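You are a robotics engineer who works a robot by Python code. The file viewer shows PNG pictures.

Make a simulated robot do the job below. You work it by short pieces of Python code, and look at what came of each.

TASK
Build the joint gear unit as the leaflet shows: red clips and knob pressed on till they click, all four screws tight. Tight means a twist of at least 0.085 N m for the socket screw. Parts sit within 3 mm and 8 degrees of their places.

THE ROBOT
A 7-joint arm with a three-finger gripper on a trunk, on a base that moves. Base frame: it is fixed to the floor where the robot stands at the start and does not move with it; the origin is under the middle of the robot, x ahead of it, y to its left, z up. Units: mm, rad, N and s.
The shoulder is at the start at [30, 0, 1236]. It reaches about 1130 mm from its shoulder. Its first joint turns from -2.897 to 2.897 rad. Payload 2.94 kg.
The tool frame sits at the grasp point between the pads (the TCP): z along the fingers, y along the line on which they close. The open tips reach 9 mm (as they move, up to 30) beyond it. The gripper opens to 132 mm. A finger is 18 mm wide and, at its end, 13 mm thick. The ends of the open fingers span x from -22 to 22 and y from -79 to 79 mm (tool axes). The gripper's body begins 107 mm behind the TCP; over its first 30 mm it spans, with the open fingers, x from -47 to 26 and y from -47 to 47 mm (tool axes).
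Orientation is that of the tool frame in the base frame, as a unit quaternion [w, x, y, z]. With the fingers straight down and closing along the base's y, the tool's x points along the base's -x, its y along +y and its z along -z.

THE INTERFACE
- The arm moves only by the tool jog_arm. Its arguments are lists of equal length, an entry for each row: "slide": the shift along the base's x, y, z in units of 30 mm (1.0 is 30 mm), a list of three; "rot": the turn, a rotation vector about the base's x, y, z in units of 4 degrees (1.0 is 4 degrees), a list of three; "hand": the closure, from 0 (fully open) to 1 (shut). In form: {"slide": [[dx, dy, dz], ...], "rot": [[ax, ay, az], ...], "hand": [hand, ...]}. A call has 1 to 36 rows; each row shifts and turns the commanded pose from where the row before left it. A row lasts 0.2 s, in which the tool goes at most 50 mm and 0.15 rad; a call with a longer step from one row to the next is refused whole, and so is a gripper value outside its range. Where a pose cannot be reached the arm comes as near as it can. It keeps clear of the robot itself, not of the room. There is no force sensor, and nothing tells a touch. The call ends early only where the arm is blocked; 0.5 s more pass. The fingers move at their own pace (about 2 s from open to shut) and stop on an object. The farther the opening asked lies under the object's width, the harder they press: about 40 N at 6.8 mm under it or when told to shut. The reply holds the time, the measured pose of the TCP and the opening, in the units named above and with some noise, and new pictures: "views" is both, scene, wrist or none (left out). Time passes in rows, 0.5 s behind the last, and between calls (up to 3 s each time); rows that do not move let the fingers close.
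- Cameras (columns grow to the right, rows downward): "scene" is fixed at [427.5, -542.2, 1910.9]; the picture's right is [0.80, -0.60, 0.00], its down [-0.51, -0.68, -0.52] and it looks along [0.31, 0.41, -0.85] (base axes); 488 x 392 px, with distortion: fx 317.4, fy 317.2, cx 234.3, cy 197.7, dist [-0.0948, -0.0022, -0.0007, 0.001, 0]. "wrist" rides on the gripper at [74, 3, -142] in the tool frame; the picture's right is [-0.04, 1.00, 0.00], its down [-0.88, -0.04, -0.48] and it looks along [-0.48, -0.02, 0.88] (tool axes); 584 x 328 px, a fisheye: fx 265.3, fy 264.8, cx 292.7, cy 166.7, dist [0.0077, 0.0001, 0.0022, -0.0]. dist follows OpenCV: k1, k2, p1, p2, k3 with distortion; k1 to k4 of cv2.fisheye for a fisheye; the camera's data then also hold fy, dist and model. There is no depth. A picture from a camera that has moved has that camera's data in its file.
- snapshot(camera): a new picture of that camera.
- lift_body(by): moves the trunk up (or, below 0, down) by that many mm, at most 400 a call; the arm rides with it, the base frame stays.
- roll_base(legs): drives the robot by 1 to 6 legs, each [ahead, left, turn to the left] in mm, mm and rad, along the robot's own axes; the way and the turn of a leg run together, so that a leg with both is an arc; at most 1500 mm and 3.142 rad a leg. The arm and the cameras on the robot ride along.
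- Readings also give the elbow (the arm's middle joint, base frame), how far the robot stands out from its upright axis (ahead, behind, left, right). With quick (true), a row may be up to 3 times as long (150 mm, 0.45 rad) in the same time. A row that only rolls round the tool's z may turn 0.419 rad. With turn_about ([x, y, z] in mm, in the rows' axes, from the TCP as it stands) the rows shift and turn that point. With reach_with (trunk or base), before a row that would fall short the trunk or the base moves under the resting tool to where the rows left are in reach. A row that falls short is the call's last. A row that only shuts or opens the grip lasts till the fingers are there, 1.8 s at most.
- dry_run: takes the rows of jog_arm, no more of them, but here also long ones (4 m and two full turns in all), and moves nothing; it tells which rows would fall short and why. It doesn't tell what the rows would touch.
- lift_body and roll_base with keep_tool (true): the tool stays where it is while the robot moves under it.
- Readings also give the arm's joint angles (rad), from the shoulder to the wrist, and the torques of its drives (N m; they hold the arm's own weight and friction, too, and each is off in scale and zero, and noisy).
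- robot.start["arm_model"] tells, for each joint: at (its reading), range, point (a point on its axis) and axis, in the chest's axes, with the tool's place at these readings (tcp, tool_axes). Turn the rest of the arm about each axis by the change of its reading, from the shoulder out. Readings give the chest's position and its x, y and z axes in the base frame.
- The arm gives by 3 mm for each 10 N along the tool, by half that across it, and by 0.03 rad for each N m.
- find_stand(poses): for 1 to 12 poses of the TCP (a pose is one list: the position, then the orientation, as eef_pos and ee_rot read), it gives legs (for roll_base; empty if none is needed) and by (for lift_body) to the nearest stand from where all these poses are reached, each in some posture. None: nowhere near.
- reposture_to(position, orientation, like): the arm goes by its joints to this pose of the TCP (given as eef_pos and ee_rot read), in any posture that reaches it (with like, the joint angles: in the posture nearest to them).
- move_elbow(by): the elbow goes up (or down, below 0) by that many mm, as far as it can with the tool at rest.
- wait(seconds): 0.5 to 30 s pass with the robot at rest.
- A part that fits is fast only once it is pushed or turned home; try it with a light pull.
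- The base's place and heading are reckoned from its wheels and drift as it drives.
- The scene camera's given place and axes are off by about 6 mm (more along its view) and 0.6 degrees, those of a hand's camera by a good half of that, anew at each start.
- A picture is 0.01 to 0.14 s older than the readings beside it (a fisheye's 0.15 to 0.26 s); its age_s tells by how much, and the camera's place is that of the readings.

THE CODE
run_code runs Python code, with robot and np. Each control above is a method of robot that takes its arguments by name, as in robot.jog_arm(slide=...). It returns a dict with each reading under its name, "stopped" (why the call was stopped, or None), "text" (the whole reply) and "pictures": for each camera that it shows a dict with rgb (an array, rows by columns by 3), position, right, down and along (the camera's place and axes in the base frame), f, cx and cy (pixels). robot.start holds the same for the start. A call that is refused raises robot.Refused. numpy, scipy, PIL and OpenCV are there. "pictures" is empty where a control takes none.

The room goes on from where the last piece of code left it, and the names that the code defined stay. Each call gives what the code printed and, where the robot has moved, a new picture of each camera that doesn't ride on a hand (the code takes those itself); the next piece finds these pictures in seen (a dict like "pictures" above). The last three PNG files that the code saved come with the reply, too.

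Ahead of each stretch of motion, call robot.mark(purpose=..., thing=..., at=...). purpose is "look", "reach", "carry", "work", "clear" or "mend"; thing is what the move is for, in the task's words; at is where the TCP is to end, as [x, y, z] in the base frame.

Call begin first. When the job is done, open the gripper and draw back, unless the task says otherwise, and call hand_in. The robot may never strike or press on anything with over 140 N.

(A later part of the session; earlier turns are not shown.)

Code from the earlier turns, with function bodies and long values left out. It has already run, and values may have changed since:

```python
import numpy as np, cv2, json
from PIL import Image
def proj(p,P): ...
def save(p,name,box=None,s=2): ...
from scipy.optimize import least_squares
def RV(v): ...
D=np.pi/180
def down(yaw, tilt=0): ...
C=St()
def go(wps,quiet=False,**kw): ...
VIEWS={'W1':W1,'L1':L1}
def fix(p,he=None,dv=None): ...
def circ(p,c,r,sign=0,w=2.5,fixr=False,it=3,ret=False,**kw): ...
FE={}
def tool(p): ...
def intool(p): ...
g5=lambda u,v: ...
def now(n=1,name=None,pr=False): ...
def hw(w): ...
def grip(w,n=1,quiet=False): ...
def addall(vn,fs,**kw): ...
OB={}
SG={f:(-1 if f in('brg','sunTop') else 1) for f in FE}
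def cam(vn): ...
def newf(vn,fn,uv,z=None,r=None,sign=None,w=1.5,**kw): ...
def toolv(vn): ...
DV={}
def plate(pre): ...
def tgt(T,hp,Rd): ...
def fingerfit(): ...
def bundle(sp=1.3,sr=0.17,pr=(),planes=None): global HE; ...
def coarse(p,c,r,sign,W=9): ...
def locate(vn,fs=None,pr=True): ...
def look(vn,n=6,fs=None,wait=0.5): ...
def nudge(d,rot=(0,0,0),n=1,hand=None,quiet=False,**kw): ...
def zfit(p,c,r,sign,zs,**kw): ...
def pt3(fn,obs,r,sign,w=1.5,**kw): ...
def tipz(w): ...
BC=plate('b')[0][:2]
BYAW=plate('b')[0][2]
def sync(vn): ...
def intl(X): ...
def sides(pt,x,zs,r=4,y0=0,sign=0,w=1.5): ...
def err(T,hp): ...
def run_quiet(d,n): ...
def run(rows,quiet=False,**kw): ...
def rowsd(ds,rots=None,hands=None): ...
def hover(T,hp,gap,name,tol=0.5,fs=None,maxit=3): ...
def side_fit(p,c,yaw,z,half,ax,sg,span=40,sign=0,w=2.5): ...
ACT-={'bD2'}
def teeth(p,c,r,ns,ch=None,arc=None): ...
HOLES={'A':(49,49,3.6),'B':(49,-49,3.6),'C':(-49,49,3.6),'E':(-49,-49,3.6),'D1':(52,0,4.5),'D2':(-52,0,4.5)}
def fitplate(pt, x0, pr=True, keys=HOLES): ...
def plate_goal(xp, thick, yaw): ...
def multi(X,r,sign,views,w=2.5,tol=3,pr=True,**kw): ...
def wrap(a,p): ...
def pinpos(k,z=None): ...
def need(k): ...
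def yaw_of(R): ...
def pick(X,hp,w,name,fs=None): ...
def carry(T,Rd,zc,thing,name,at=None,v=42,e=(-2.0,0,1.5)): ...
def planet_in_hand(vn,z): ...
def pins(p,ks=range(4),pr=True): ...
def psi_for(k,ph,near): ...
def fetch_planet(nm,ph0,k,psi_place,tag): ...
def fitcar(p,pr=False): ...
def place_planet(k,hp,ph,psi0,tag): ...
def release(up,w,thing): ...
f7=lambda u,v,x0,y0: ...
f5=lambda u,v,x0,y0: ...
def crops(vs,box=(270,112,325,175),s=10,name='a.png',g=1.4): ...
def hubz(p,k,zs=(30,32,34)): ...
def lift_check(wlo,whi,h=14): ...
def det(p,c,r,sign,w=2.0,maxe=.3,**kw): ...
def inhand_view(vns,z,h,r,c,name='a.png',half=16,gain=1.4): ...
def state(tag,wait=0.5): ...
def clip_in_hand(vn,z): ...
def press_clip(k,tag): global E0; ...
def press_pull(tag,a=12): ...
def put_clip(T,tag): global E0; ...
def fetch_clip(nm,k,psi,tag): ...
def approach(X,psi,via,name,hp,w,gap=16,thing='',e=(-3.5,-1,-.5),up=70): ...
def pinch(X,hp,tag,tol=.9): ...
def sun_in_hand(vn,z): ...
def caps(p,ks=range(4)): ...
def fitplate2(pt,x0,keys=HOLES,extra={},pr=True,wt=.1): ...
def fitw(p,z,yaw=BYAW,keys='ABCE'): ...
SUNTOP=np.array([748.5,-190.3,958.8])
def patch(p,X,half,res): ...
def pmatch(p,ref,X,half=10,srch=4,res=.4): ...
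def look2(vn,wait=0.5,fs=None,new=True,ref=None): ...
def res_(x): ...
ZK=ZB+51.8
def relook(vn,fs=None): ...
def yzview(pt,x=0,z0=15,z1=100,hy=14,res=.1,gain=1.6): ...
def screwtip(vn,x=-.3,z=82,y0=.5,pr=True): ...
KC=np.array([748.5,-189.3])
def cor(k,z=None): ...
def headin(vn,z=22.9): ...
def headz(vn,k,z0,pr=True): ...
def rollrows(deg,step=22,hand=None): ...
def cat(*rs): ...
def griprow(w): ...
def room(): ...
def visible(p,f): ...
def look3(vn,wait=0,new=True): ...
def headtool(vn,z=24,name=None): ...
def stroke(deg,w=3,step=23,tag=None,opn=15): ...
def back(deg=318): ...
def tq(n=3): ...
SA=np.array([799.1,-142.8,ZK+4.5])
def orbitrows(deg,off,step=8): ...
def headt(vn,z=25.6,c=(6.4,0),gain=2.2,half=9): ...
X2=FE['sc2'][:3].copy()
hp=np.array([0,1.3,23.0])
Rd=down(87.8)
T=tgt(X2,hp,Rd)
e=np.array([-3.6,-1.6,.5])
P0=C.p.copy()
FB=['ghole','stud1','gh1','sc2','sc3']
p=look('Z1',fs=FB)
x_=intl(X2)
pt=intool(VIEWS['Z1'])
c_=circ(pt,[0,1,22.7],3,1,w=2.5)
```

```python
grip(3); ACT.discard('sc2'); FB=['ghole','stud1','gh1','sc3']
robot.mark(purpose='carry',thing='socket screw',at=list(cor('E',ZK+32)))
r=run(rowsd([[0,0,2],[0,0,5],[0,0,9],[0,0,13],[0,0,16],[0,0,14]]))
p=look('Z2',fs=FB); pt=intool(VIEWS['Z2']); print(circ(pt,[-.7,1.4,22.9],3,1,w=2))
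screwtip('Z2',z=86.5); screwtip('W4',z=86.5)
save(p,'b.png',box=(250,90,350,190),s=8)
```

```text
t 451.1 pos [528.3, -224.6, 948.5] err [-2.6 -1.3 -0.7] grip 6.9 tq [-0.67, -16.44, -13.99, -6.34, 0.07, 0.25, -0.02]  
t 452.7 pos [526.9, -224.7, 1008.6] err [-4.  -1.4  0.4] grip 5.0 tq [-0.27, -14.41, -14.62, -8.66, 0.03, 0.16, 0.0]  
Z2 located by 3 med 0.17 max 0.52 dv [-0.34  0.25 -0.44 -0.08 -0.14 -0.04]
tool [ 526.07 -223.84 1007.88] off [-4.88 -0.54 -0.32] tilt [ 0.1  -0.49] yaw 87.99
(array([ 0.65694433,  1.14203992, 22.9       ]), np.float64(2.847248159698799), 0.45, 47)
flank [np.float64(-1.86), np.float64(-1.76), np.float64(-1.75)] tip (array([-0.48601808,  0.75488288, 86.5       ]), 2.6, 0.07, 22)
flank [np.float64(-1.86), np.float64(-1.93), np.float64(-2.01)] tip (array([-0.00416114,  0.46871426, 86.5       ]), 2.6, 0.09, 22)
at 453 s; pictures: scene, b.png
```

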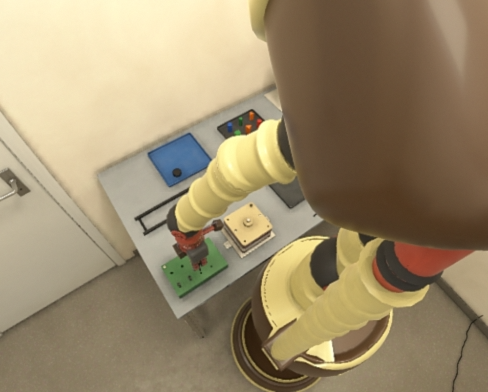

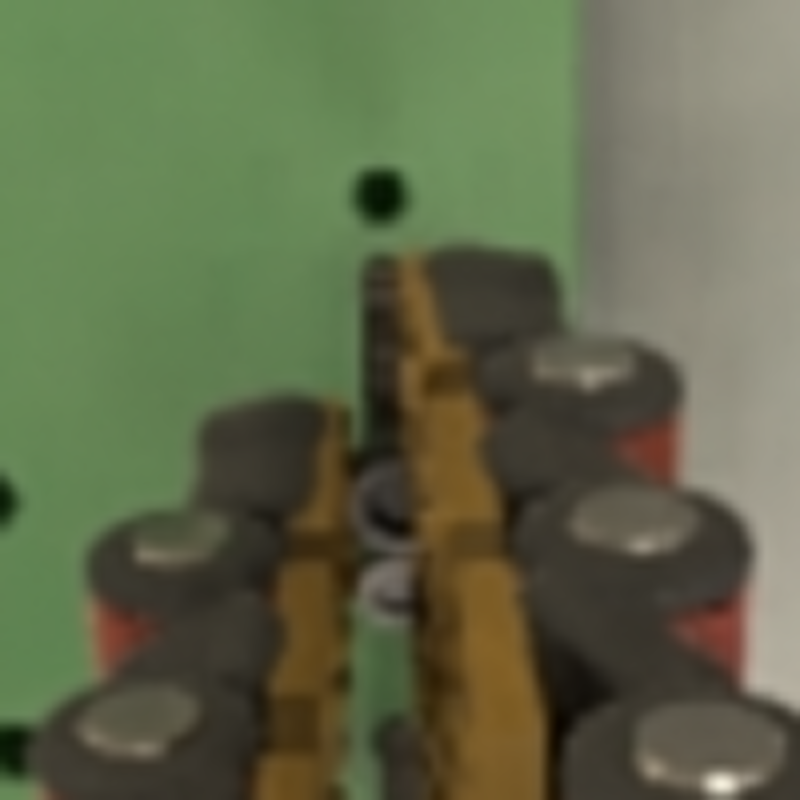

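```python
hp=np.array([-1.2,.75,89.2]); HE_=cor('E'); Rd=down(87.8); T=tgt(HE_+[0,0,5],hp,Rd)
e=np.array([-4.1,-1.6,-.5]); Rc=RV(np.array([0.,0,0])*D)@Rd
go([(np.r_[C.p[:2]+[12,0],1042],Rc),(np.r_[T[:2],1044]-e,Rc),(T-e,Rc)],v=42,blend=18)
LM=['kB','kC','dt1','dt2','ghole','gh1']
p=look3('Z3',wait=.5); print([f for (v,f) in OB if v=='Z3']); err(HE_,hp); save(p,'a.png',s=2); save(p,'b.png',box=(250,90,350,190),s=8)
```

```text
t 455.3 pos [698.5, -235.9, 1028.1] err [-4.6 -1.7 -0.2] grip 5.0 tq [0.12, -8.18, -12.88, -8.74, -0.05, 0.0, 0.03]  
Z3 located by 5 med 0.38 max 0.67 dv [ 1.03  0.74 -1.22 -0.38  0.24 -0.24]
tool [ 698.61 -234.85 1027.87] off [-4.46 -0.68 -0.46] tilt [ 0.08 -0.5 ] yaw 87.74
['kB', 'dt1', 'dt2', 'gh1']
  err [-0.23  0.14  5.05] tool axes [-0.23 -0.09 -5.05]
at 456 s; pictures: scene, a.png, b.png
```

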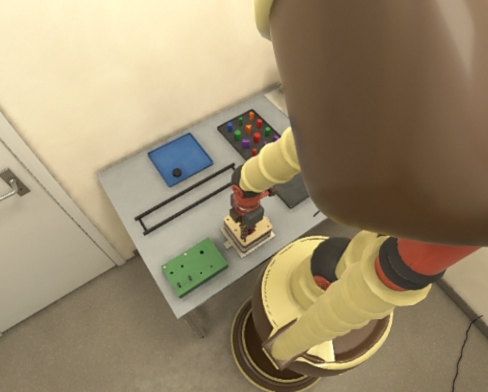

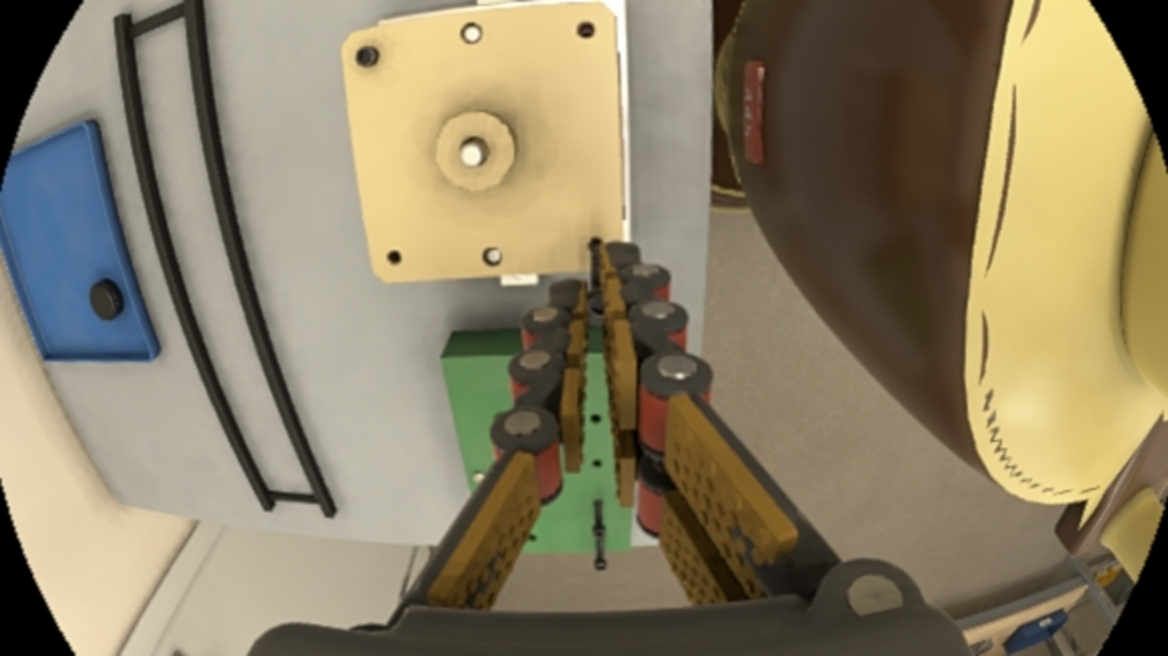

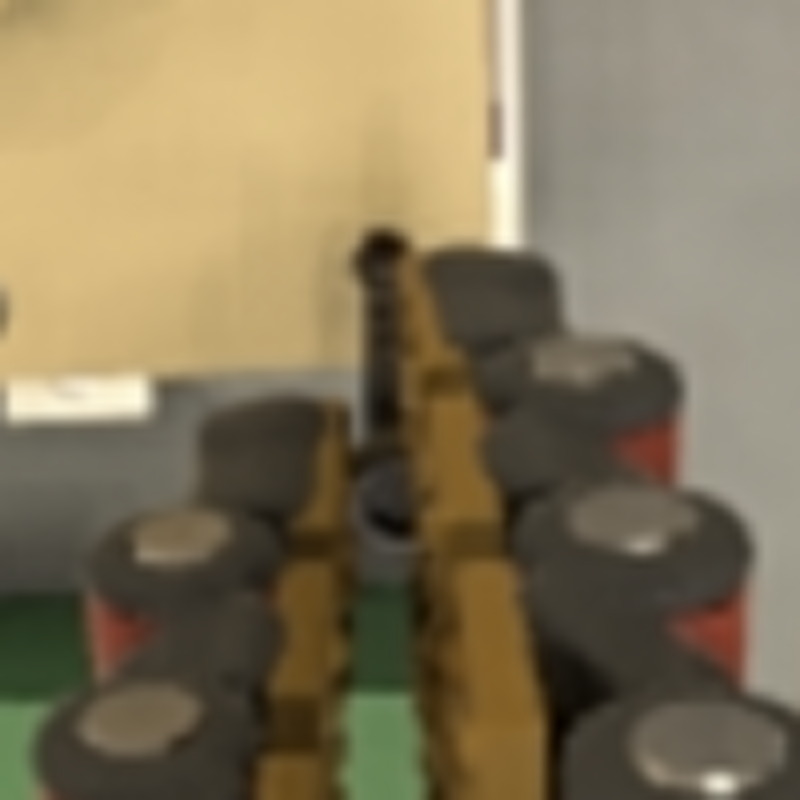

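```python
def holein(vn,X):
    x_=intl(X); c_=circ(intool(VIEWS[vn]),x_,3.4,1,w=2,fixr=True,arc=[(-120,60)]); print('hole in tool',c_[0].round(2),c_[2:],'map',x_.round(2)); return c_[0]
def sock(vn): return circ(intool(VIEWS[vn]),[0,1.3,22.9],3,1,w=2)[0].round(2)
h_=holein('Z3',HE_); d=C.Ra@np.r_[h_[:2]-hp[:2],0]; d=np.clip(d,-1,1); print(d); E0=C.e[2]
run(rowsd([[d[0],d[1],-3],[0,0,-4],[0,0,-4]]))
p=look3('Z4',wait=.5); err(HE_,hp); print('force',(C.e[2]-E0)/.3,sock('Z3'),sock('Z4')); save(p,'b.png',box=(250,90,350,190),s=8)
```

```text
hole in tool [-1.11  0.89 94.25] (0.16, 24) map [-0.97  0.84 94.25]
[ 0.0885304  -0.14681758  0.00140627]
t 456.7 pos [698.8, -235.4, 1017.2] err [-4.4 -1.1 -0.1] grip 5.0 tq [-0.01, -9.66, -13.3, -7.77, 0.04, 0.0, -0.02]  
Z4 located by 5 med 0.16 max 0.62 dv [ 2.05 -0.16 -2.47 -0.3   0.61 -0.26]
tool [ 699.38 -235.75 1015.68] off [-3.77 -1.44 -1.64] tilt [-0.54 -0.17] yaw 87.76
  err [-0.42 -0.25 -7.13] tool axes [-0.35  0.24  7.13]
force -3.96146800324838 [ 0.8  1.2 22.9] [ 0.82  1.22 22.9 ]
at 457 s; pictures: scene, b.png
```

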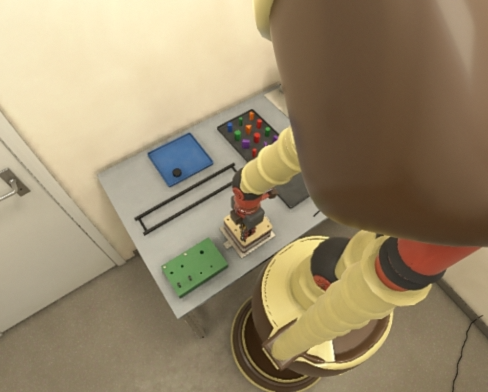

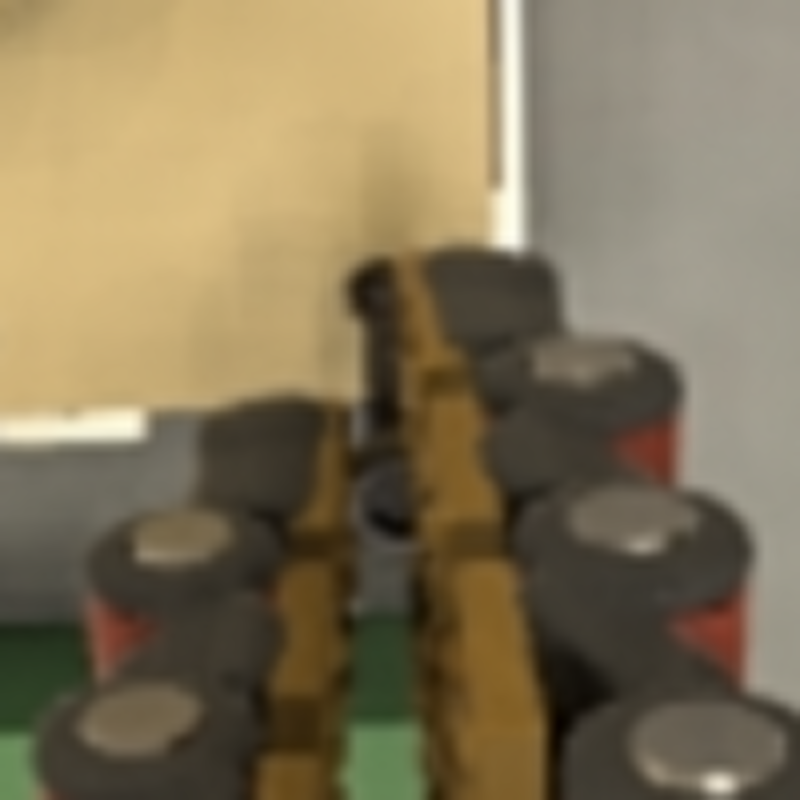

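```python
run(rowsd([[-.1,.2,-6],[-.3,0,-11],[-.4,0,-13],[-.3,0,-11],[0,-.3,-6],[0,-.4,-3.5]]))
LM=['kB','kC','dt1','dt2']
p=look3('Z5',wait=.5); print('hole in tool',intl(HE_).round(2),sock('Z5')); save(p,'a.png',s=2); save(p,'b.png',box=(250,100,350,200),s=8); print(room())
```

```text
t 458.6 pos [698.3, -235.1, 968.3] err [-3.8 -0.3  1.5] grip 5.0 tq [0.25, -9.78, -10.66, -4.36, 0.05, 0.47, -0.04]  
Z5 located by 2 med 0.05 max 0.06 dv [-1.72  1.1  -5.17 -0.13  0.03 -0.19]
tool [ 695.64 -234.39  963.82] off [-6.41  0.43 -3.01] tilt [0.04 0.2 ] yaw 87.76
hole in tool [ 2.16  2.1  30.18] [ 0.91  1.1  22.9 ]
[249.98148602 -90.01166962]
at 459 s; pictures: scene, a.png, b.png
```

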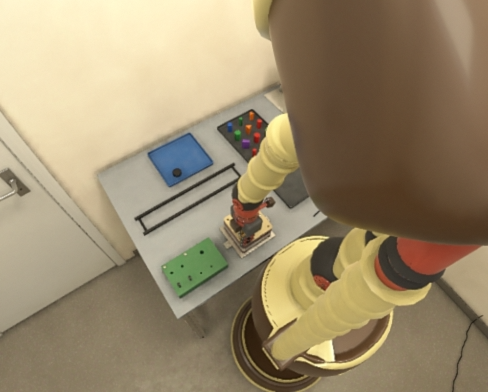

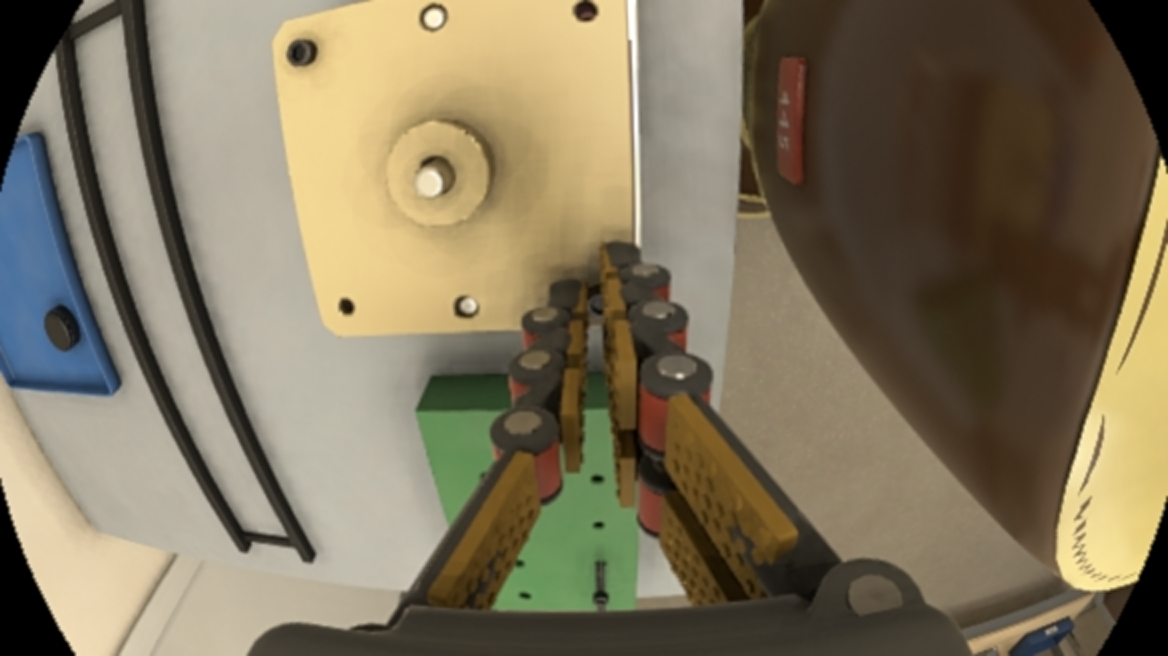

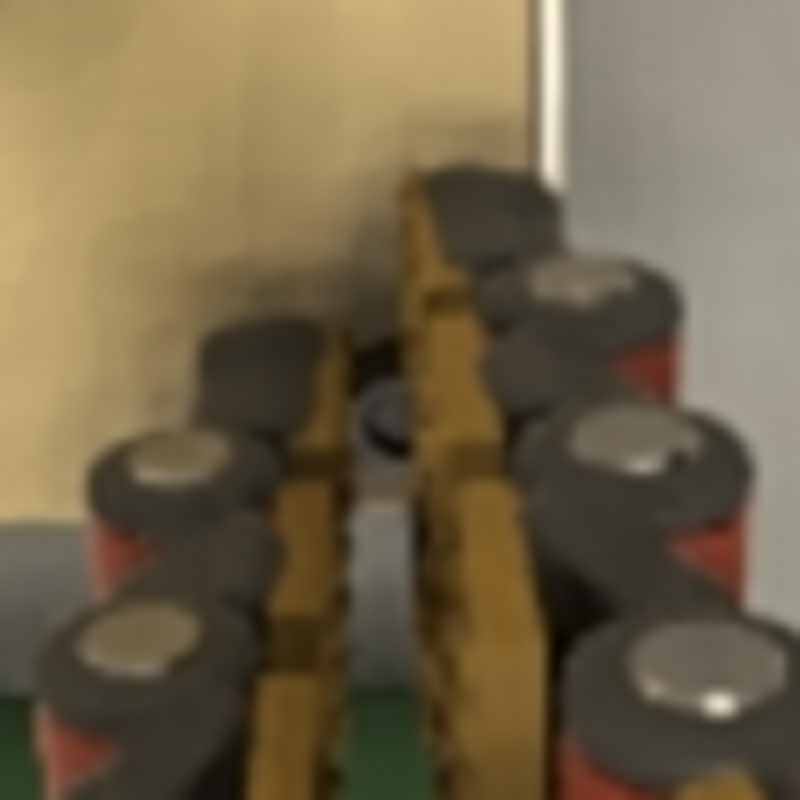

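```python
DV['Z5']=np.zeros(6); p=cam('Z5'); print(toolv('Z5')[0])
for k in ['kB','kC','dt1','dt2']: print(k,visible(p,k),FE[k].round(2),circ(p,FE[k][:3],FE[k][3],SG[k],w=2.5))
print('A',circ(p,SA,2.9,1,w=2.5),circ(p,SA,4.8,1,w=2.5))
print('hub',circ(p,np.r_[KC,ZK+13.8],16.75,0,w=2.5)); print('sun',circ(p,SUNTOP,4.1,-1,w=2.5))
for vn in ['Z3','Z4']:
    locate(vn,['kB','kC','dt1','dt2']); p_=cam(vn); print(toolv(vn)[0].round(2),'A',circ(p_,SA,2.9,1,w=2.5),circ(p_,SA,4.8,1,w=2.5),'hub',circ(p_,np.r_[KC,ZK+13.8],16.75,0,w=2.5),'sun',circ(p_,SUNTOP,4.1,-1,w=2.5),'C',circ(p_,FE['kC'][:3],3.3,1))
```

```text
[ 697.42062379 -235.42477031  968.95561304]
kB False [ 795.67 -240.06  933.63    3.6 ] (array([ 796.61080726, -239.46030229,  933.62562052]), np.float64(3.661798121661674), 0.24, 38)
kC True [ 701.33 -138.54  933.63    3.6 ] (array([ 700.46159723, -136.32642125,  933.62562052]), np.float64(3.4165831930528614), 0.11, 48)
dt1 False [ 800.47 -191.21  932.63    3.  ] (array([ 801.0633012 , -190.19968125,  932.62562052]), np.float64(3.281169039634747), 0.1, 48)
dt2 True [ 696.53 -187.39  932.63    3.  ] (array([ 695.8426837 , -186.83412781,  932.62562052]), np.float64(3.066187596355124), 0.1, 48)
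A (array([ 799.41101097, -141.6892419 ,  938.12562052]), np.float64(2.9070592088166043), 0.22, 38) (array([ 799.13145606, -142.87519674,  938.12562052]), np.float64(5.5884402112927445), 0.72, 48)
hub (array([ 749.28037256, -188.31162946,  947.42562052]), np.float64(17.0471801684514), 0.34, 48)
sun (array([ 748.99047949, -189.25703495,  958.8       ]), np.float64(4.120776448992278), 0.48, 47)
Z3 located by 4 med 0.22 max 0.77 dv [-0.86 -0.82 -1.59  0.01 -0.19 -0.34]
[ 697.78 -235.29 1026.93] A (array([ 799.03114063, -142.24935522,  938.12562052]), np.float64(3.880056471263148), 0.49, 44) (array([ 798.69107887, -144.30981946,  938.12562052]), np.float64(5.2799414715259365), 0.3, 48) hub (array([ 749.01477938, -189.17582852,  947.42562052]), np.float64(16.823067027117308), 0.29, 48) sun (array([ 749.06991878, -190.15452425,  958.8       ]), np.float64(4.150270028453639), 0.33, 48) C (array([ 701.51916398, -137.73830498,  933.62562052]), np.float64(3.3575806962268757), 0.15, 48)
Z4 located by 4 med 0.19 max 0.27 dv [-1.32 -0.73 -1.85 -0.14 -0.23 -0.26]
[ 698.1  -235.91 1015.14] A (array([ 799.02142371, -142.4468238 ,  938.12562052]), np.float64(3.8841696588857353), 0.53, 44) (array([ 798.5709412 , -144.47953256,  938.12562052]), np.float64(5.325986756330725), 0.39, 48) hub (array([ 749.07194497, -189.15036909,  947.42562052]), np.float64(16.778156059682363), 0.25, 48) sun (array([ 749.14758584, -190.40812677,  958.8       ]), np.float64(4.220598117150086), 0.44, 48) C (array([ 701.37427126, -138.35401977,  933.62562052]), np.float64(3.307627488079915), 0.12, 48)
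at 459 s; pictures: none, as the robot has not moved
```

```python
KL={'kB':(cor('B'),3.5,1),'kC':(cor('C'),3.4,1),'dt1':(FE['dt1'][:3],3.05,-1),'dt2':(FE['dt2'][:3],3.05,-1),'hub':(np.r_[748.8,-189.2,ZK+13.8],16.8,0),'sun':(np.array([748.8,-190.2,958.8]),4.15,-1)}
def look4(vn,wait=0.5,new=True,pr=True):
    if new:
        if wait: robot.wait(seconds=wait)
        now(5,vn)
    x0=np.array([-.3,-.6,-1.7,0,0,0]); x=x0.copy()
    for w in(3.5,2,1.5):
        p=fix(VIEWS[vn],dv=np.r_[x[:3],x[3:]*D]); ob=[];nm=[]
        for k,(X,r,sg) in KL.items():
            u=proj(p,X)[0]
            if not(3<u[0]<580 and 2<u[1]<300): continue
            try: c,r2,e_,n=circ(p,X,r,sg,w=w)
            except Exception: continue
            if abs(r2-r)<.55 and e_<.55 and n>=34 and np.linalg.norm(c-X)<w*.9: ob.append((X,proj(p,c)[0],.4 if k=='sun' else .2)); nm.append(k)
        if not ob: break
        Pw=np.array([o[0] for o in ob]);U=np.array([o[1] for o in ob]);sg=np.array([o[2] for o in ob])[:,None]
        res=lambda x:np.r_[((proj(fix(VIEWS[vn],dv=np.r_[x[:3],x[3:]*D]),Pw)-U)/sg).ravel(),(x[:3]-x0[:3])/1.0,x[3:]/.2]
        x=least_squares(res,x,loss='soft_l1',f_scale=1.5).x
    DV[vn]=np.r_[x[:3],x[3:]*D]; P,R=toolv(vn)
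    if new or vn==LASTV[0]: C.P=P; C.Ra=R; C.e=P-C.p; C.eR=R@C.R.T; LASTV[0]=vn
    if pr: print(vn,nm,'res',np.linalg.norm(res(x)[:2*len(ob)].reshape(-1,2)*sg,axis=1).round(1) if ob else None,'tool',P.round(2),'off',C.e.round(2),'tilt',(R[:2,2]/D).round(2),'yaw',round(yaw_of(R),1))
    return cam(vn)
LASTV=['Z5']
for vn in ['X6','X9','Y0','Y1','Y2','Y6','Z3','Z4','Z5']: look4(vn,new=False)
print(intl(HE_))
```

```text
X6 ['kC', 'dt1', 'dt2', 'hub', 'sun'] res [0.1 0.2 0.2 0.6 1.3] tool [ 800.42 -141.63  965.89] off [-6.41  0.43 -3.01] tilt [-0.12 -0.39] yaw -163.8
X9 ['kB', 'kC', 'dt1'] res [0.5 0.1 0.6] tool [ 799.36 -142.9   969.5 ] off [-6.41  0.43 -3.01] tilt [-0.15 -0.47] yaw 87.2
Y0 ['kB', 'kC', 'dt1'] res [0.6 0.2 0.4] tool [ 792.93 -142.85  964.77] off [-6.41  0.43 -3.01] tilt [-0.11 -0.67] yaw 87.2
Y1 ['kB', 'kC', 'dt1'] res [0.5 0.1 0.4] tool [ 792.85 -142.44  963.47] off [-6.41  0.43 -3.01] tilt [-0.14 -0.63] yaw 87.2
Y2 ['kB', 'dt1', 'dt2', 'hub', 'sun'] res [0.5 0.7 0.4 0.1 0.8] tool [ 793.31 -140.66  963.18] off [-6.41  0.43 -3.01] tilt [-0.1  -0.34] yaw 63.1
Y6 ['kB', 'kC', 'dt1', 'hub', 'sun'] res [0.4 0.4 0.4 0.5 0.6] tool [ 804.79 -138.22  963.67] off [-6.41  0.43 -3.01] tilt [ 0.06 -0.35] yaw -52.4
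Z3 ['kB', 'kC', 'dt1', 'dt2', 'hub', 'sun'] res [0.3 0.4 0.3 0.4 0.2 0.2] tool [ 697.83 -235.32 1026.68] off [-6.41  0.43 -3.01] tilt [ 0.46 -0.19] yaw 87.8
Z4 ['kB', 'kC', 'dt1', 'dt2', 'hub', 'sun'] res [0.2 0.2 0.3 0.2 0.3 0.5] tool [ 698.17 -235.98 1015.19] off [-6.41  0.43 -3.01] tilt [0.23 0.01] yaw 87.8
Z5 ['kB', 'kC', 'dt1', 'dt2', 'hub', 'sun'] res [0.2 0.6 0.2 0.4 0.5 0.1] tool [ 696.62 -235.45  966.67] off [-5.43 -0.64 -0.15] tilt [0.3  0.18] yaw 87.7
[ 0.98752781  1.08184483 33.04844927]
at 459 s; pictures: none, as the robot has not moved
```

```python
robot.mark(purpose='work',thing='socket screw',at=list(cor('E',ZK+31)))
nudge([1.0,-.9,.3],quiet=True)
r=run(rollrows(240,step=20)); print(room())
def cycle(deg=318,bk=None,dz=0,w=3):
    bk=deg if bk is None else bk
    run(cat(griprow(15)),quiet=True)
    rows=rollrows(-bk,step=23)
    run(rows,quiet=True)
    if dz: nudge([0,0,dz],quiet=True)
    return stroke(deg,w)
run(griprow(15),quiet=True); p=look4('E1',wait=0); print(intl(HE_).round(2))
Image.fromarray(np.hstack([headtool('X1',24),headtool('E1',intl(HE_)[2]-8)])).save('b.png')
```

```text
t 462.6 pos [695.7, -237.2, 966.4] err [-7.4 -1.5 -0.7] grip 4.9 tq [3.48, -10.71, -13.2, -6.64, -0.84, -0.43, -0.09]  
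[  10.02676141 -330.02369   ]
E1 ['kB', 'kC', 'dt1', 'dt2', 'hub', 'sun'] res [0.6 0.4 0.1 1.2 0.5 0.7] tool [ 697.9  -236.14  967.65] off [-5.15 -0.42  0.52] tilt [ 0.2  -0.24] yaw -152.2
[-0.04 -0.34 34.02]
at 464 s; pictures: scene, b.png
```

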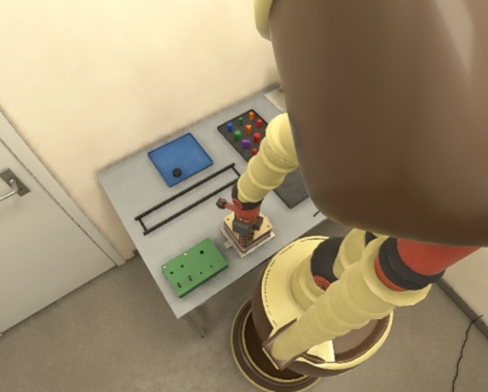

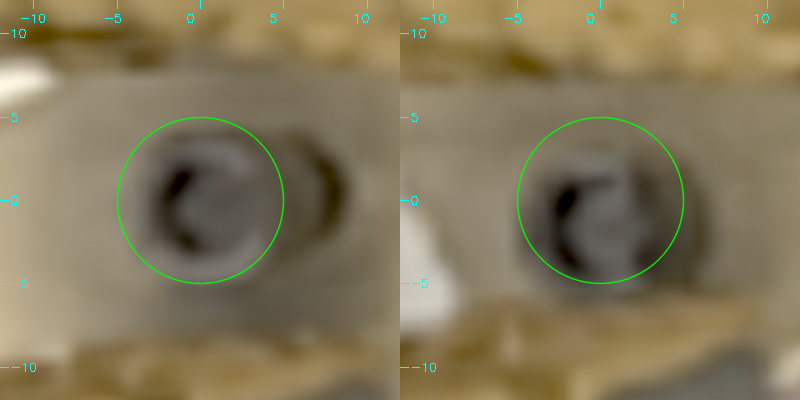

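```python
def bcor(k,z): 
    a,b,_=HOLES[k]; return np.r_[BC[:2],z]+RV([0,0,BYAW*D])@[a,b,0]
nudge([-.5,-.7,-2.2],quiet=True)
back(320); stroke(320); run(griprow(15),quiet=True)
p=look4('E2',wait=0); print(intl(bcor('E',ZK)).round(2))
for i in (3,4):
    back(320); r=stroke(320); run(griprow(15),quiet=True); p=look4('E%d'%i,wait=0)
    if r['grip_width']<4: break
Image.fromarray(np.hstack([headtool(v,toolv(v)[0][2]-ZK-6) for v in ['X5','E2','E3','E4'] if v in VIEWS])).save('b.png')
```

```text
stroke 320 t 472.3 grip 6.6 -> 6.4 tq [2.66, -10.16, -12.26, -4.81, -0.56, 0.51, 0.13] z 964.6 room [  10. -330.]
E2 ['kB', 'kC', 'dt1', 'dt2', 'hub', 'sun'] res [0.7 0.1 0.3 0.5 0.2 1.1] tool [ 698.86 -235.99  965.19] off [-3.7   0.43  0.26] tilt [-0.13  0.34] yaw -152.6
[-0.38 -1.54 31.56]
stroke 320 t 481.0 grip 7.9 -> 6.5 tq [2.6, -10.61, -12.76, -5.19, -0.65, 0.66, 0.14] z 963.9 room [  10. -330.]
E3 ['kB', 'kC', 'dt1', 'dt2', 'hub', 'sun'] res [0.6 0.1 0.3 0.9 0.1 2. ] tool [ 699.38 -235.4   965.15] off [-3.18  1.01  0.22] tilt [0.23 0.23] yaw -152.7
stroke 320 t 489.8 grip 8.2 -> 5.4 tq [2.88, -10.24, -10.77, -3.9, -0.64, 0.79, 0.06] z 965.4 room [  10. -330.]
E4 ['kB', 'kC', 'dt1', 'dt2', 'hub', 'sun'] res [0.4 0.1 0.4 0.4 0.1 2. ] tool [ 698.25 -235.87  965.22] off [-4.3   0.55  0.29] tilt [-0.14 -0.12] yaw -152.2
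at 491 s; pictures: scene, b.png
```

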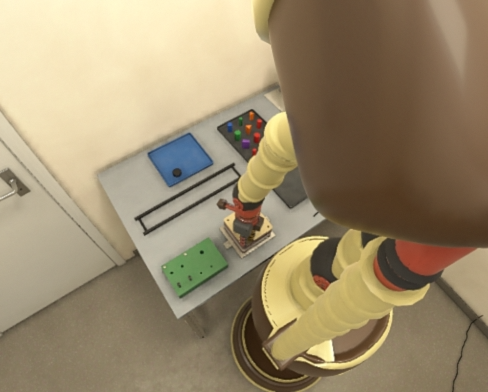

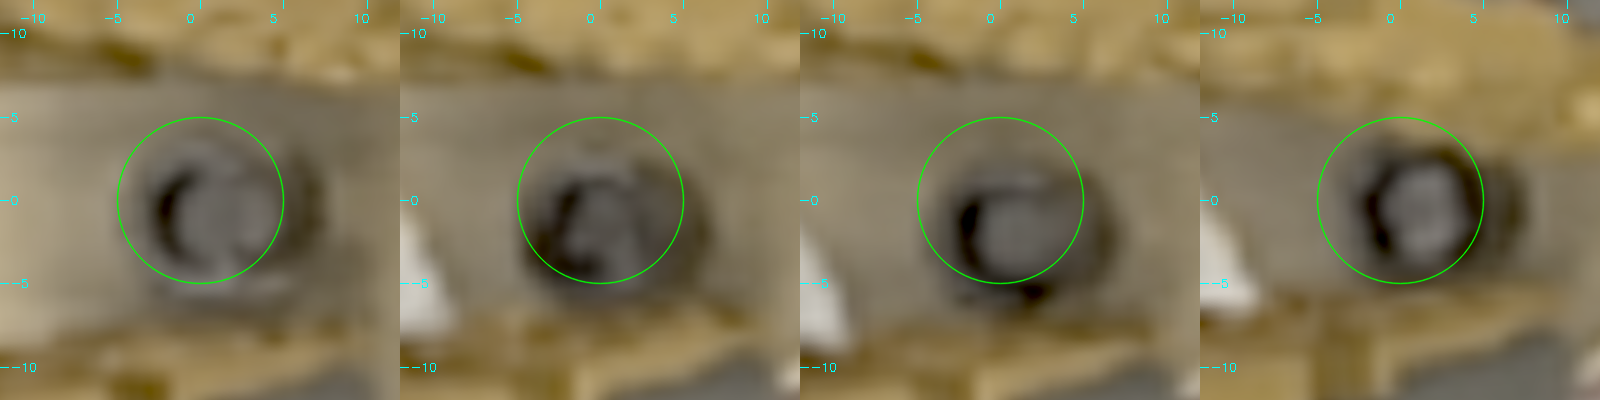

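```python
save(cam('E4'),'a.png',box=(250,100,350,200),s=8)
r=run(rowsd([[-.3,-.5,3]])); p=look4('E5'); print(intl(bcor('E',ZK)).round(2)); save(p,'b.png',box=(250,100,350,200),s=8)
```

```text
t 491.3 pos [698.0, -237.4, 967.1] err [-4.3 -0.5 -0.8] grip 14.9 tq [0.24, -11.68, -12.86, -5.38, 0.09, 0.13, -0.09]  
E5 ['kB', 'kC', 'dt1', 'dt2', 'hub'] res [0.5 0.  0.4 0.2 0.1] tool [ 698.07 -236.38  967.26] off [-4.18  0.53 -0.66] tilt [ 0.04 -0.31] yaw -152.4
[-0.02 -0.57 33.64]
at 492 s; pictures: scene, a.png, b.png
```

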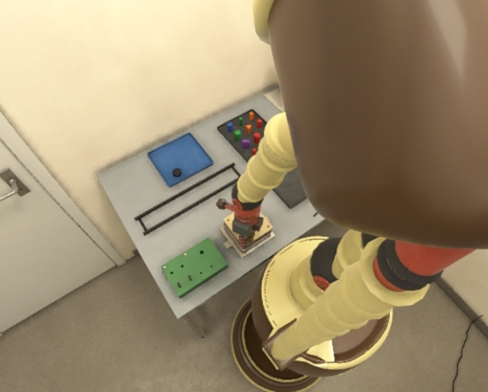

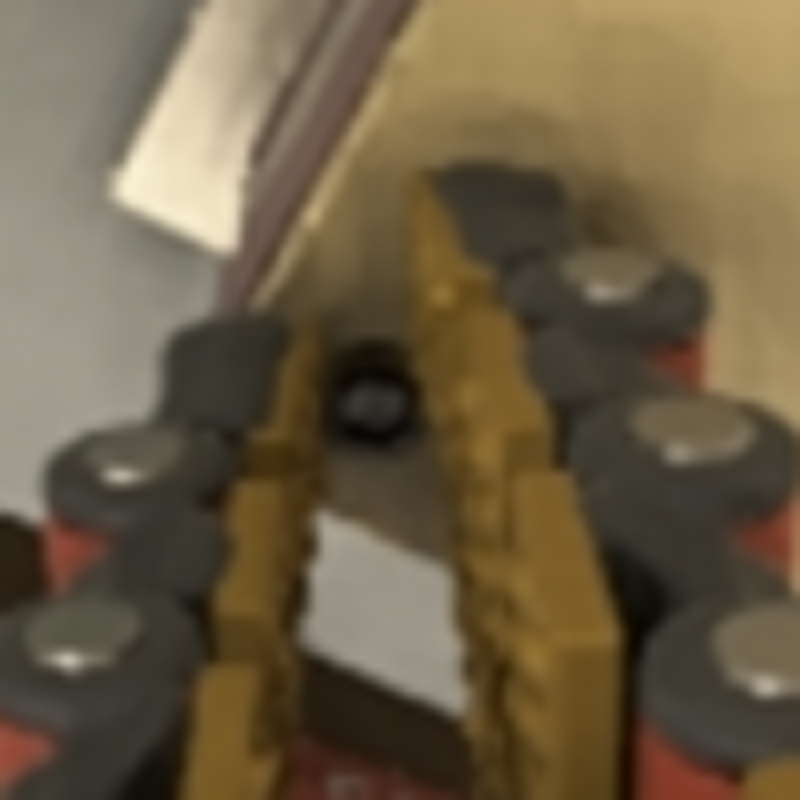

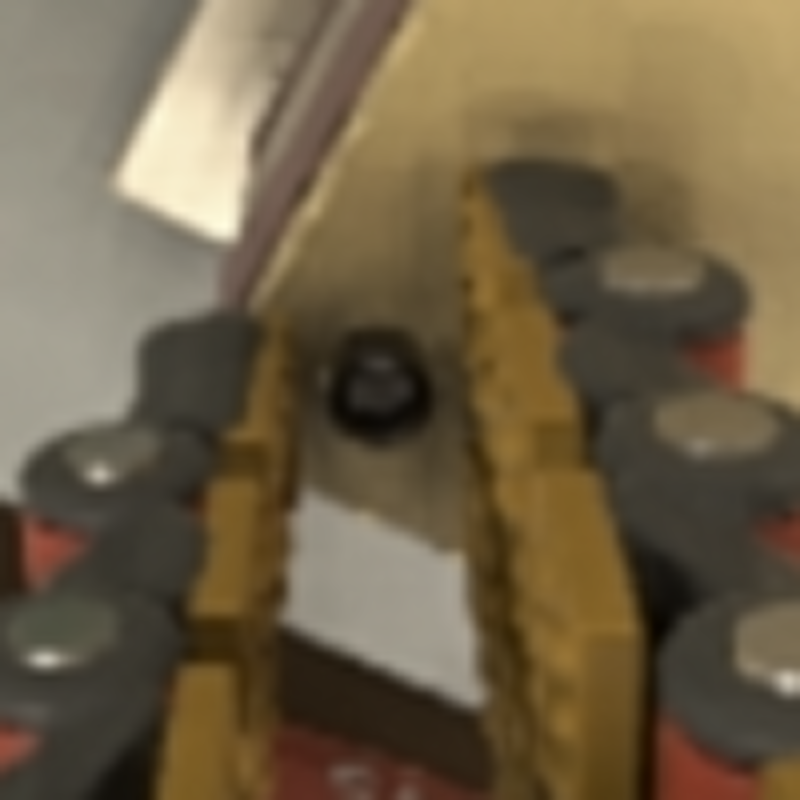

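```python
def topinch(k,zc,tag,bk=318):
    back(bk); p=look4(tag+'a'); S=bcor(k,ZK+5)
    d=S-C.Ra@np.array([6.3,0,0])-C.P
    run(rowsd([[d[0],d[1],(zc-C.p[2])*.5],[0,0,(zc-C.p[2])*.5]]),quiet=True)
    p=look4(tag+'b'); x_=intl(S); print('head in tool',x_.round(2),C.last['joint torques'])
    Image.fromarray(np.hstack([headt(tag+'a',toolv(tag+'a')[0][2]-S[2],c=(0,0)),headt(tag+'b',x_[2])])).save('b.png'); return x_
x_=topinch('E',965.4,'E6')
```

```text
E6a ['kB', 'kC', 'dt1', 'dt2', 'hub', 'sun'] res [0.7 0.2 0.5 0.6 0.1 2.1] tool [ 698.37 -237.79  966.57] off [-3.89 -0.87 -1.36] tilt [-0.15  0.35] yaw 165.6
E6b ['kB', 'dt1', 'dt2', 'hub', 'sun'] res [0.7 0.5 0.6 0.1 2.1] tool [ 696.03 -242.11  963.82] off [-3.89 -0.04 -1.58] tilt [-0.06  0.24] yaw 165.5
head in tool [ 5.4   0.26 25.22] [0.26, -11.43, -12.5, -6.08, 0.07, -0.06, -0.01]
at 497 s; pictures: scene, b.png
```

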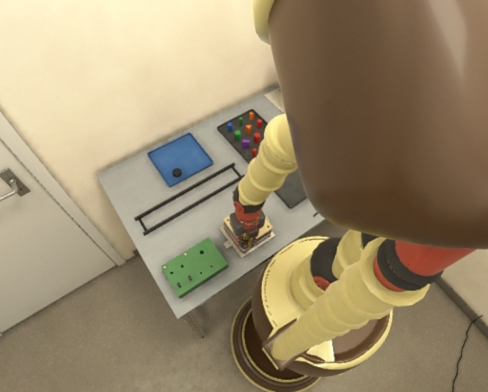

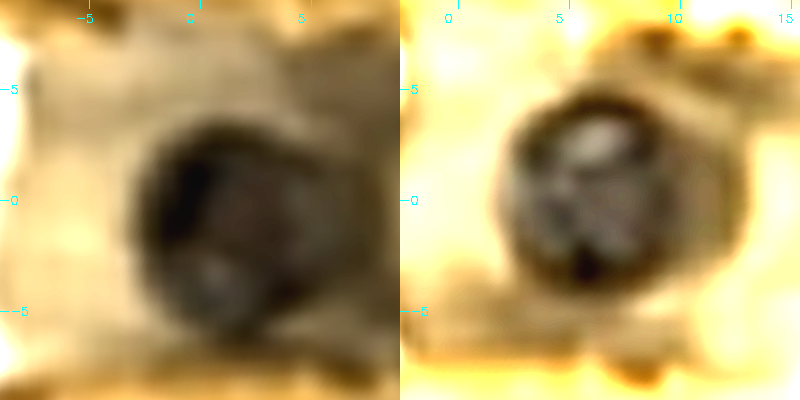

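```python
J0=-.0235
def twist(off=6.1,step=40,nmax=8,thr=.075):
    tot=0
    for i in range(nmax):
        if room()[0]<step+5: print('no more room'); return tot,None
        r=run(orbitrows(step,[off,0]),quiet=True); tot+=step; j=[r['joint torques'][6]]
        if j[0]-J0>.04: j+=[robot.wait(seconds=.5)['joint torques'][6] for _ in range(2)]
        print(tot,'grip',r['grip_width'],'j7',np.round(np.array(j)-J0,2),'tq',r['joint torques'][:6],'z',r['eef_pos'][2])
        if len(j)>1 and np.mean(j)-J0>thr: return tot,np.mean(j)-J0
        if r['grip_width']<7.4: print('opening fell'); return tot,None
    return tot,None
grip(0)
print(twist()); p=look4('E7',wait=0); save(p,'a.png',box=(250,100,350,200),s=8)
```

```text
t 498.4 pos [696.6, -242.7, 964.4] err [-3.3 -0.6 -1. ] grip 8.5 tq [0.57, -11.01, -12.6, -5.44, -0.03, 0.06, -0.09]  
40 grip 8.5 j7 [-0.09] tq [-0.19, -11.21, -12.62, -5.8, 0.04, 0.47] z 964.2
80 grip 8.5 j7 [ 0.06 -0.06  0.04] tq [0.76, -10.84, -12.34, -5.51, -0.07, 0.4] z 965.1
120 grip 8.5 j7 [ 0.07 -0.02  0.12] tq [0.2, -11.99, -12.5, -4.67, 0.11, 0.53] z 966.1
160 grip 8.5 j7 [0.03] tq [-0.71, -10.4, -11.63, -4.85, 0.2, 0.73] z 963.7
200 grip 8.5 j7 [-0.2] tq [-1.07, -10.61, -11.95, -4.62, 0.37, 0.79] z 965.1
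240 grip 8.5 j7 [0.03] tq [-0.38, -11.25, -11.89, -4.49, 0.15, 0.48] z 965.1
280 grip 8.5 j7 [-0.1] tq [-1.26, -10.44, -11.84, -4.85, 0.6, 0.45] z 964.9
no more room
(280, None)
E7 ['kC', 'dt1', 'dt2', 'hub', 'sun'] res [0.1 0.7 0.  0.9 1.7] tool [ 703.83 -238.5   963.44] off [-3.15  0.16 -1.96] tilt [0.2  0.23] yaw -113.8
at 510 s; pictures: scene, a.png
```

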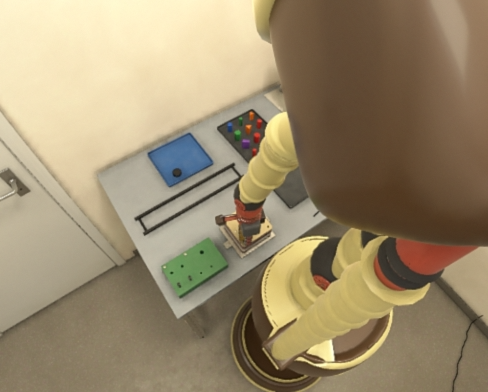

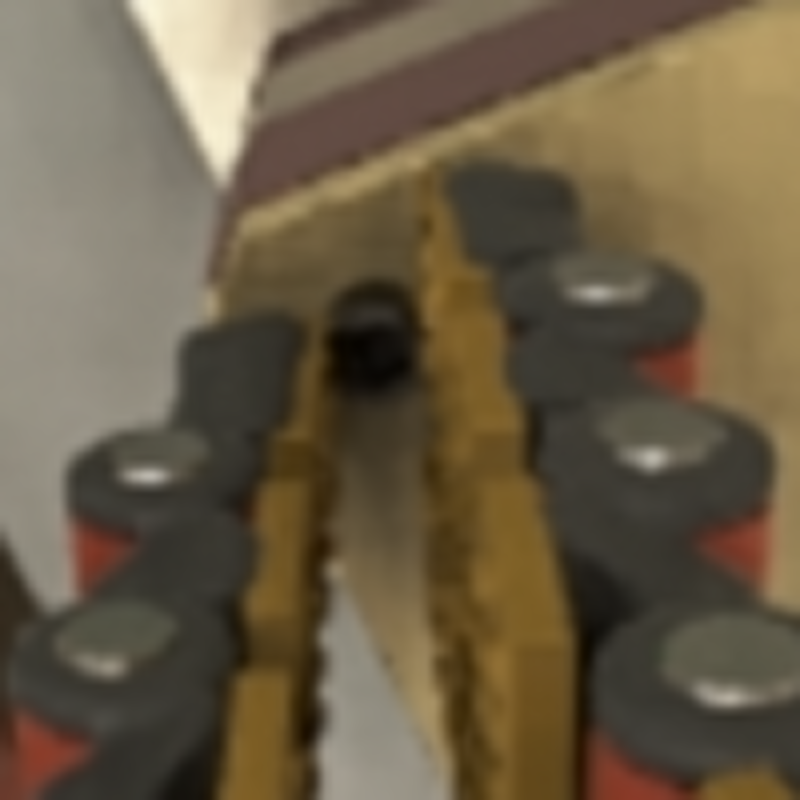

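```python
def repinch(k,tag,bk=300,off=6.2,dz=0.4):
    v0=C.R@np.array([off,0,0.])
    run(cat(griprow(28),rowsd([[0,0,dz+1]],hands=[hw(28)])),quiet=True); back(bk)
    d=v0-C.R@np.array([off,0,0.])
    run(rowsd([[d[0],d[1],-1],[0,0,0]],hands=[hw(15),hw(15)]),quiet=True)
    p=look4(tag); x_=intl(bcor(k,ZK+4.7)); print('head in tool',x_.round(2),C.last['joint torques'],C.p[2])
    Image.fromarray(headt(tag,x_[2])).save('b.png'); return x_
x_=repinch('E','E8',bk=270,dz=0.2)
```

```text
E8 ['kB', 'kC', 'dt1', 'dt2', 'hub', 'sun'] res [0.5 0.2 0.7 0.7 0.2 1.8] tool [ 695.86 -242.06  964.58] off [-2.92 -0.28 -1.02] tilt [-0.02  0.44] yaw 155.9
head in tool [ 5.28 -0.45 26.29] [-0.25, -11.85, -12.37, -5.82, 0.11, 0.05, -0.05] 965.6000000000001
at 516 s; pictures: scene, b.png
```

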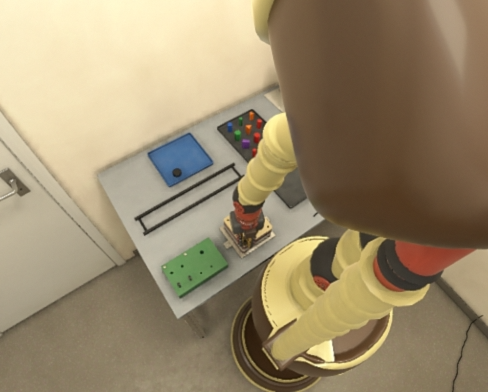

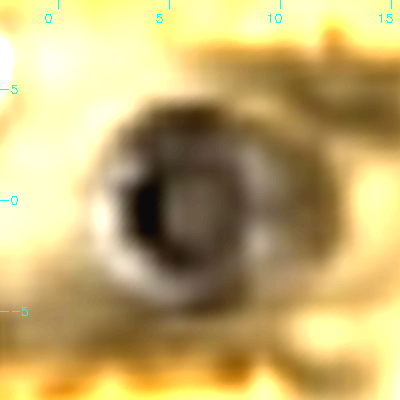

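```python
def twist(off=6.1,step=40,nmax=8,thr=.075):
    tot=0; wmin=99
    for i in range(nmax):
        st=min(step,room()[0]-8)
        if st<10: print('no more room'); return tot,None
        r=run(orbitrows(st,[off,0]),quiet=True); tot+=st; j=[r['joint torques'][6]]; w=r['grip_width']; wmin=min(w,wmin)
        if j[0]-J0>.05 or w>8.7: j+=[robot.wait(seconds=.5)['joint torques'][6] for _ in range(3)]
        print(round(tot),'grip',w,'j7',np.round(np.array(j)-J0,2),'tq',r['joint torques'][:6],'z',r['eef_pos'][2])
        if len(j)>1 and (np.mean(j)-J0>thr or w>wmin+.3): return tot,np.mean(j)-J0
        if w<7.4: print('opening fell'); return tot,None
    return tot,None
grip(0)
print(twist()); p=look4('E9',wait=0); save(p,'a.png',box=(250,100,350,200),s=8)
```

```text
t 516.8 pos [695.3, -243.2, 964.1] err [-3.5 -1.4 -1.5] grip 9.6 tq [0.31, -11.72, -12.95, -6.16, -0.06, 0.1, -0.05]  
40 grip 8.4 j7 [-0.04] tq [0.27, -11.78, -13.07, -6.08, 0.22, -0.25] z 964.9
80 grip 8.4 j7 [0.03] tq [-1.32, -11.49, -11.32, -3.8, 0.22, 0.79] z 964.9
120 grip 8.4 j7 [0.04] tq [-0.37, -11.45, -11.94, -4.56, 0.09, 0.75] z 966.1
160 grip 9.3 j7 [0.13 0.16 0.16 0.11] tq [-0.97, -10.7, -9.78, -1.35, 0.28, 2.04] z 965.8
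(160, np.float64(0.1435))
E9 ['kB', 'kC', 'dt1', 'dt2', 'sun'] res [0.2 0.5 0.2 0.4 1.1] tool [ 698.45 -227.31  964.57] off [-3.28  2.82 -1.03] tilt [0.27 0.64] yaw -4.1
at 524 s; pictures: scene, a.png
```

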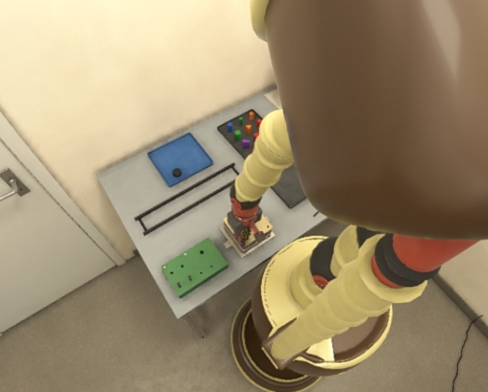

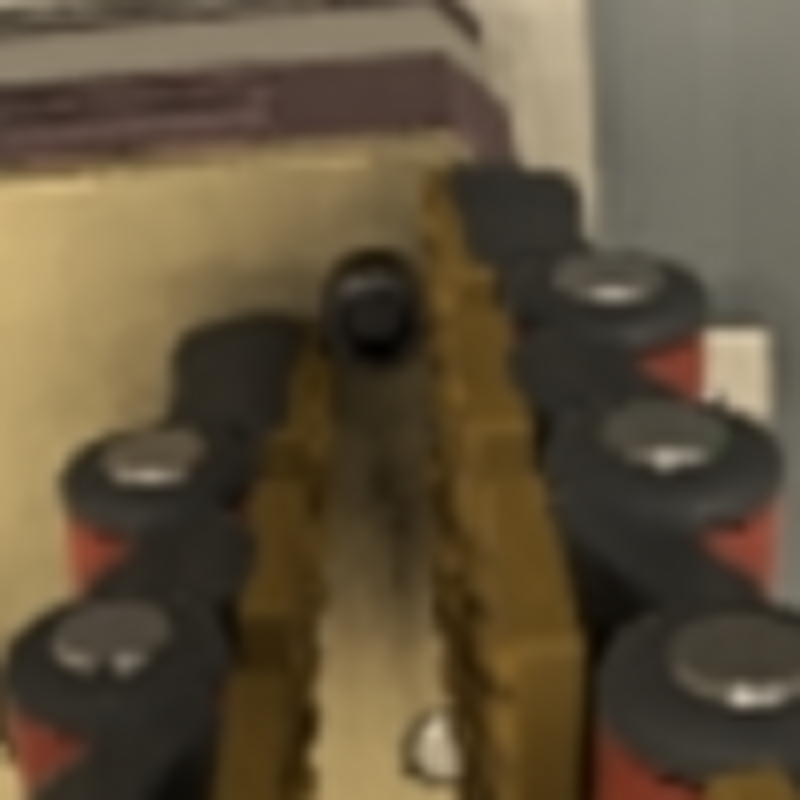

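```python
m=tq(5)-J0; print(m)
assert m>.11
def toscrew(Xs,tag,fs,via):
    global hp
    robot.mark(purpose='clear',thing='socket screw',at=[C.P[0],C.P[1],1000])
    run(griprow(20),quiet=True)
    hp=np.array([0,1.3,23.0]); Rd=down(87.8); T=tgt(Xs,hp,Rd); e=np.array([-3.8,-1.3,0]); P0=C.p.copy()
    robot.mark(purpose='reach',thing='socket screw',at=list(T))
    go([(P0+[0,0,via[0]],C.R)]+via[1:]+[(T-e+[10,2,45],Rd),(T-e+[0,0,13],Rd)],v=42,w=.145,blend=25,hand=hw(22))
    p=look(tag,fs=fs); err(Xs,hp); print(tool(VIEWS[tag])[0].round(2)); save(p,'b.png',box=(250,100,350,200),s=8); return p
FE['gh2']=np.r_[526.9,-226.0,895,3.05]; SG['gh2']=1
X3=FE['sc3'][:3].copy(); FB=['ghole','stud1','stud2','gh1','gh2','sc3','sc4']
p=toscrew(X3,'G0',FB,[30]); save(p,'a.png',s=2)
```

```text
j7 [0.13 0.12 0.14 0.11 0.14] mean [ -1.23 -10.18  -9.81  -0.92   0.29   2.37   0.13]
0.1515
t 530.7 pos [487.7, -222.9, 960.3] err [-3.  -0.9 -0.7] grip 22.3 tq [-0.19, -17.97, -15.15, -6.86, 0.04, -0.01, -0.11]  
G0 located by 7 med 0.37 max 0.63 dv [-1.24 -1.31 -1.25  0.12 -0.19  0.17]
tool [ 487.26 -223.53  960.96] off [-3.49 -1.53 -0.04] tilt [0.29 0.13] yaw 87.87
  err [ 0.43 -0.17 12.96] tool axes [  0.5    0.13 -12.96]
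[ 488.04 -222.29  962.47]
at 531 s; pictures: scene, b.png, a.png
```

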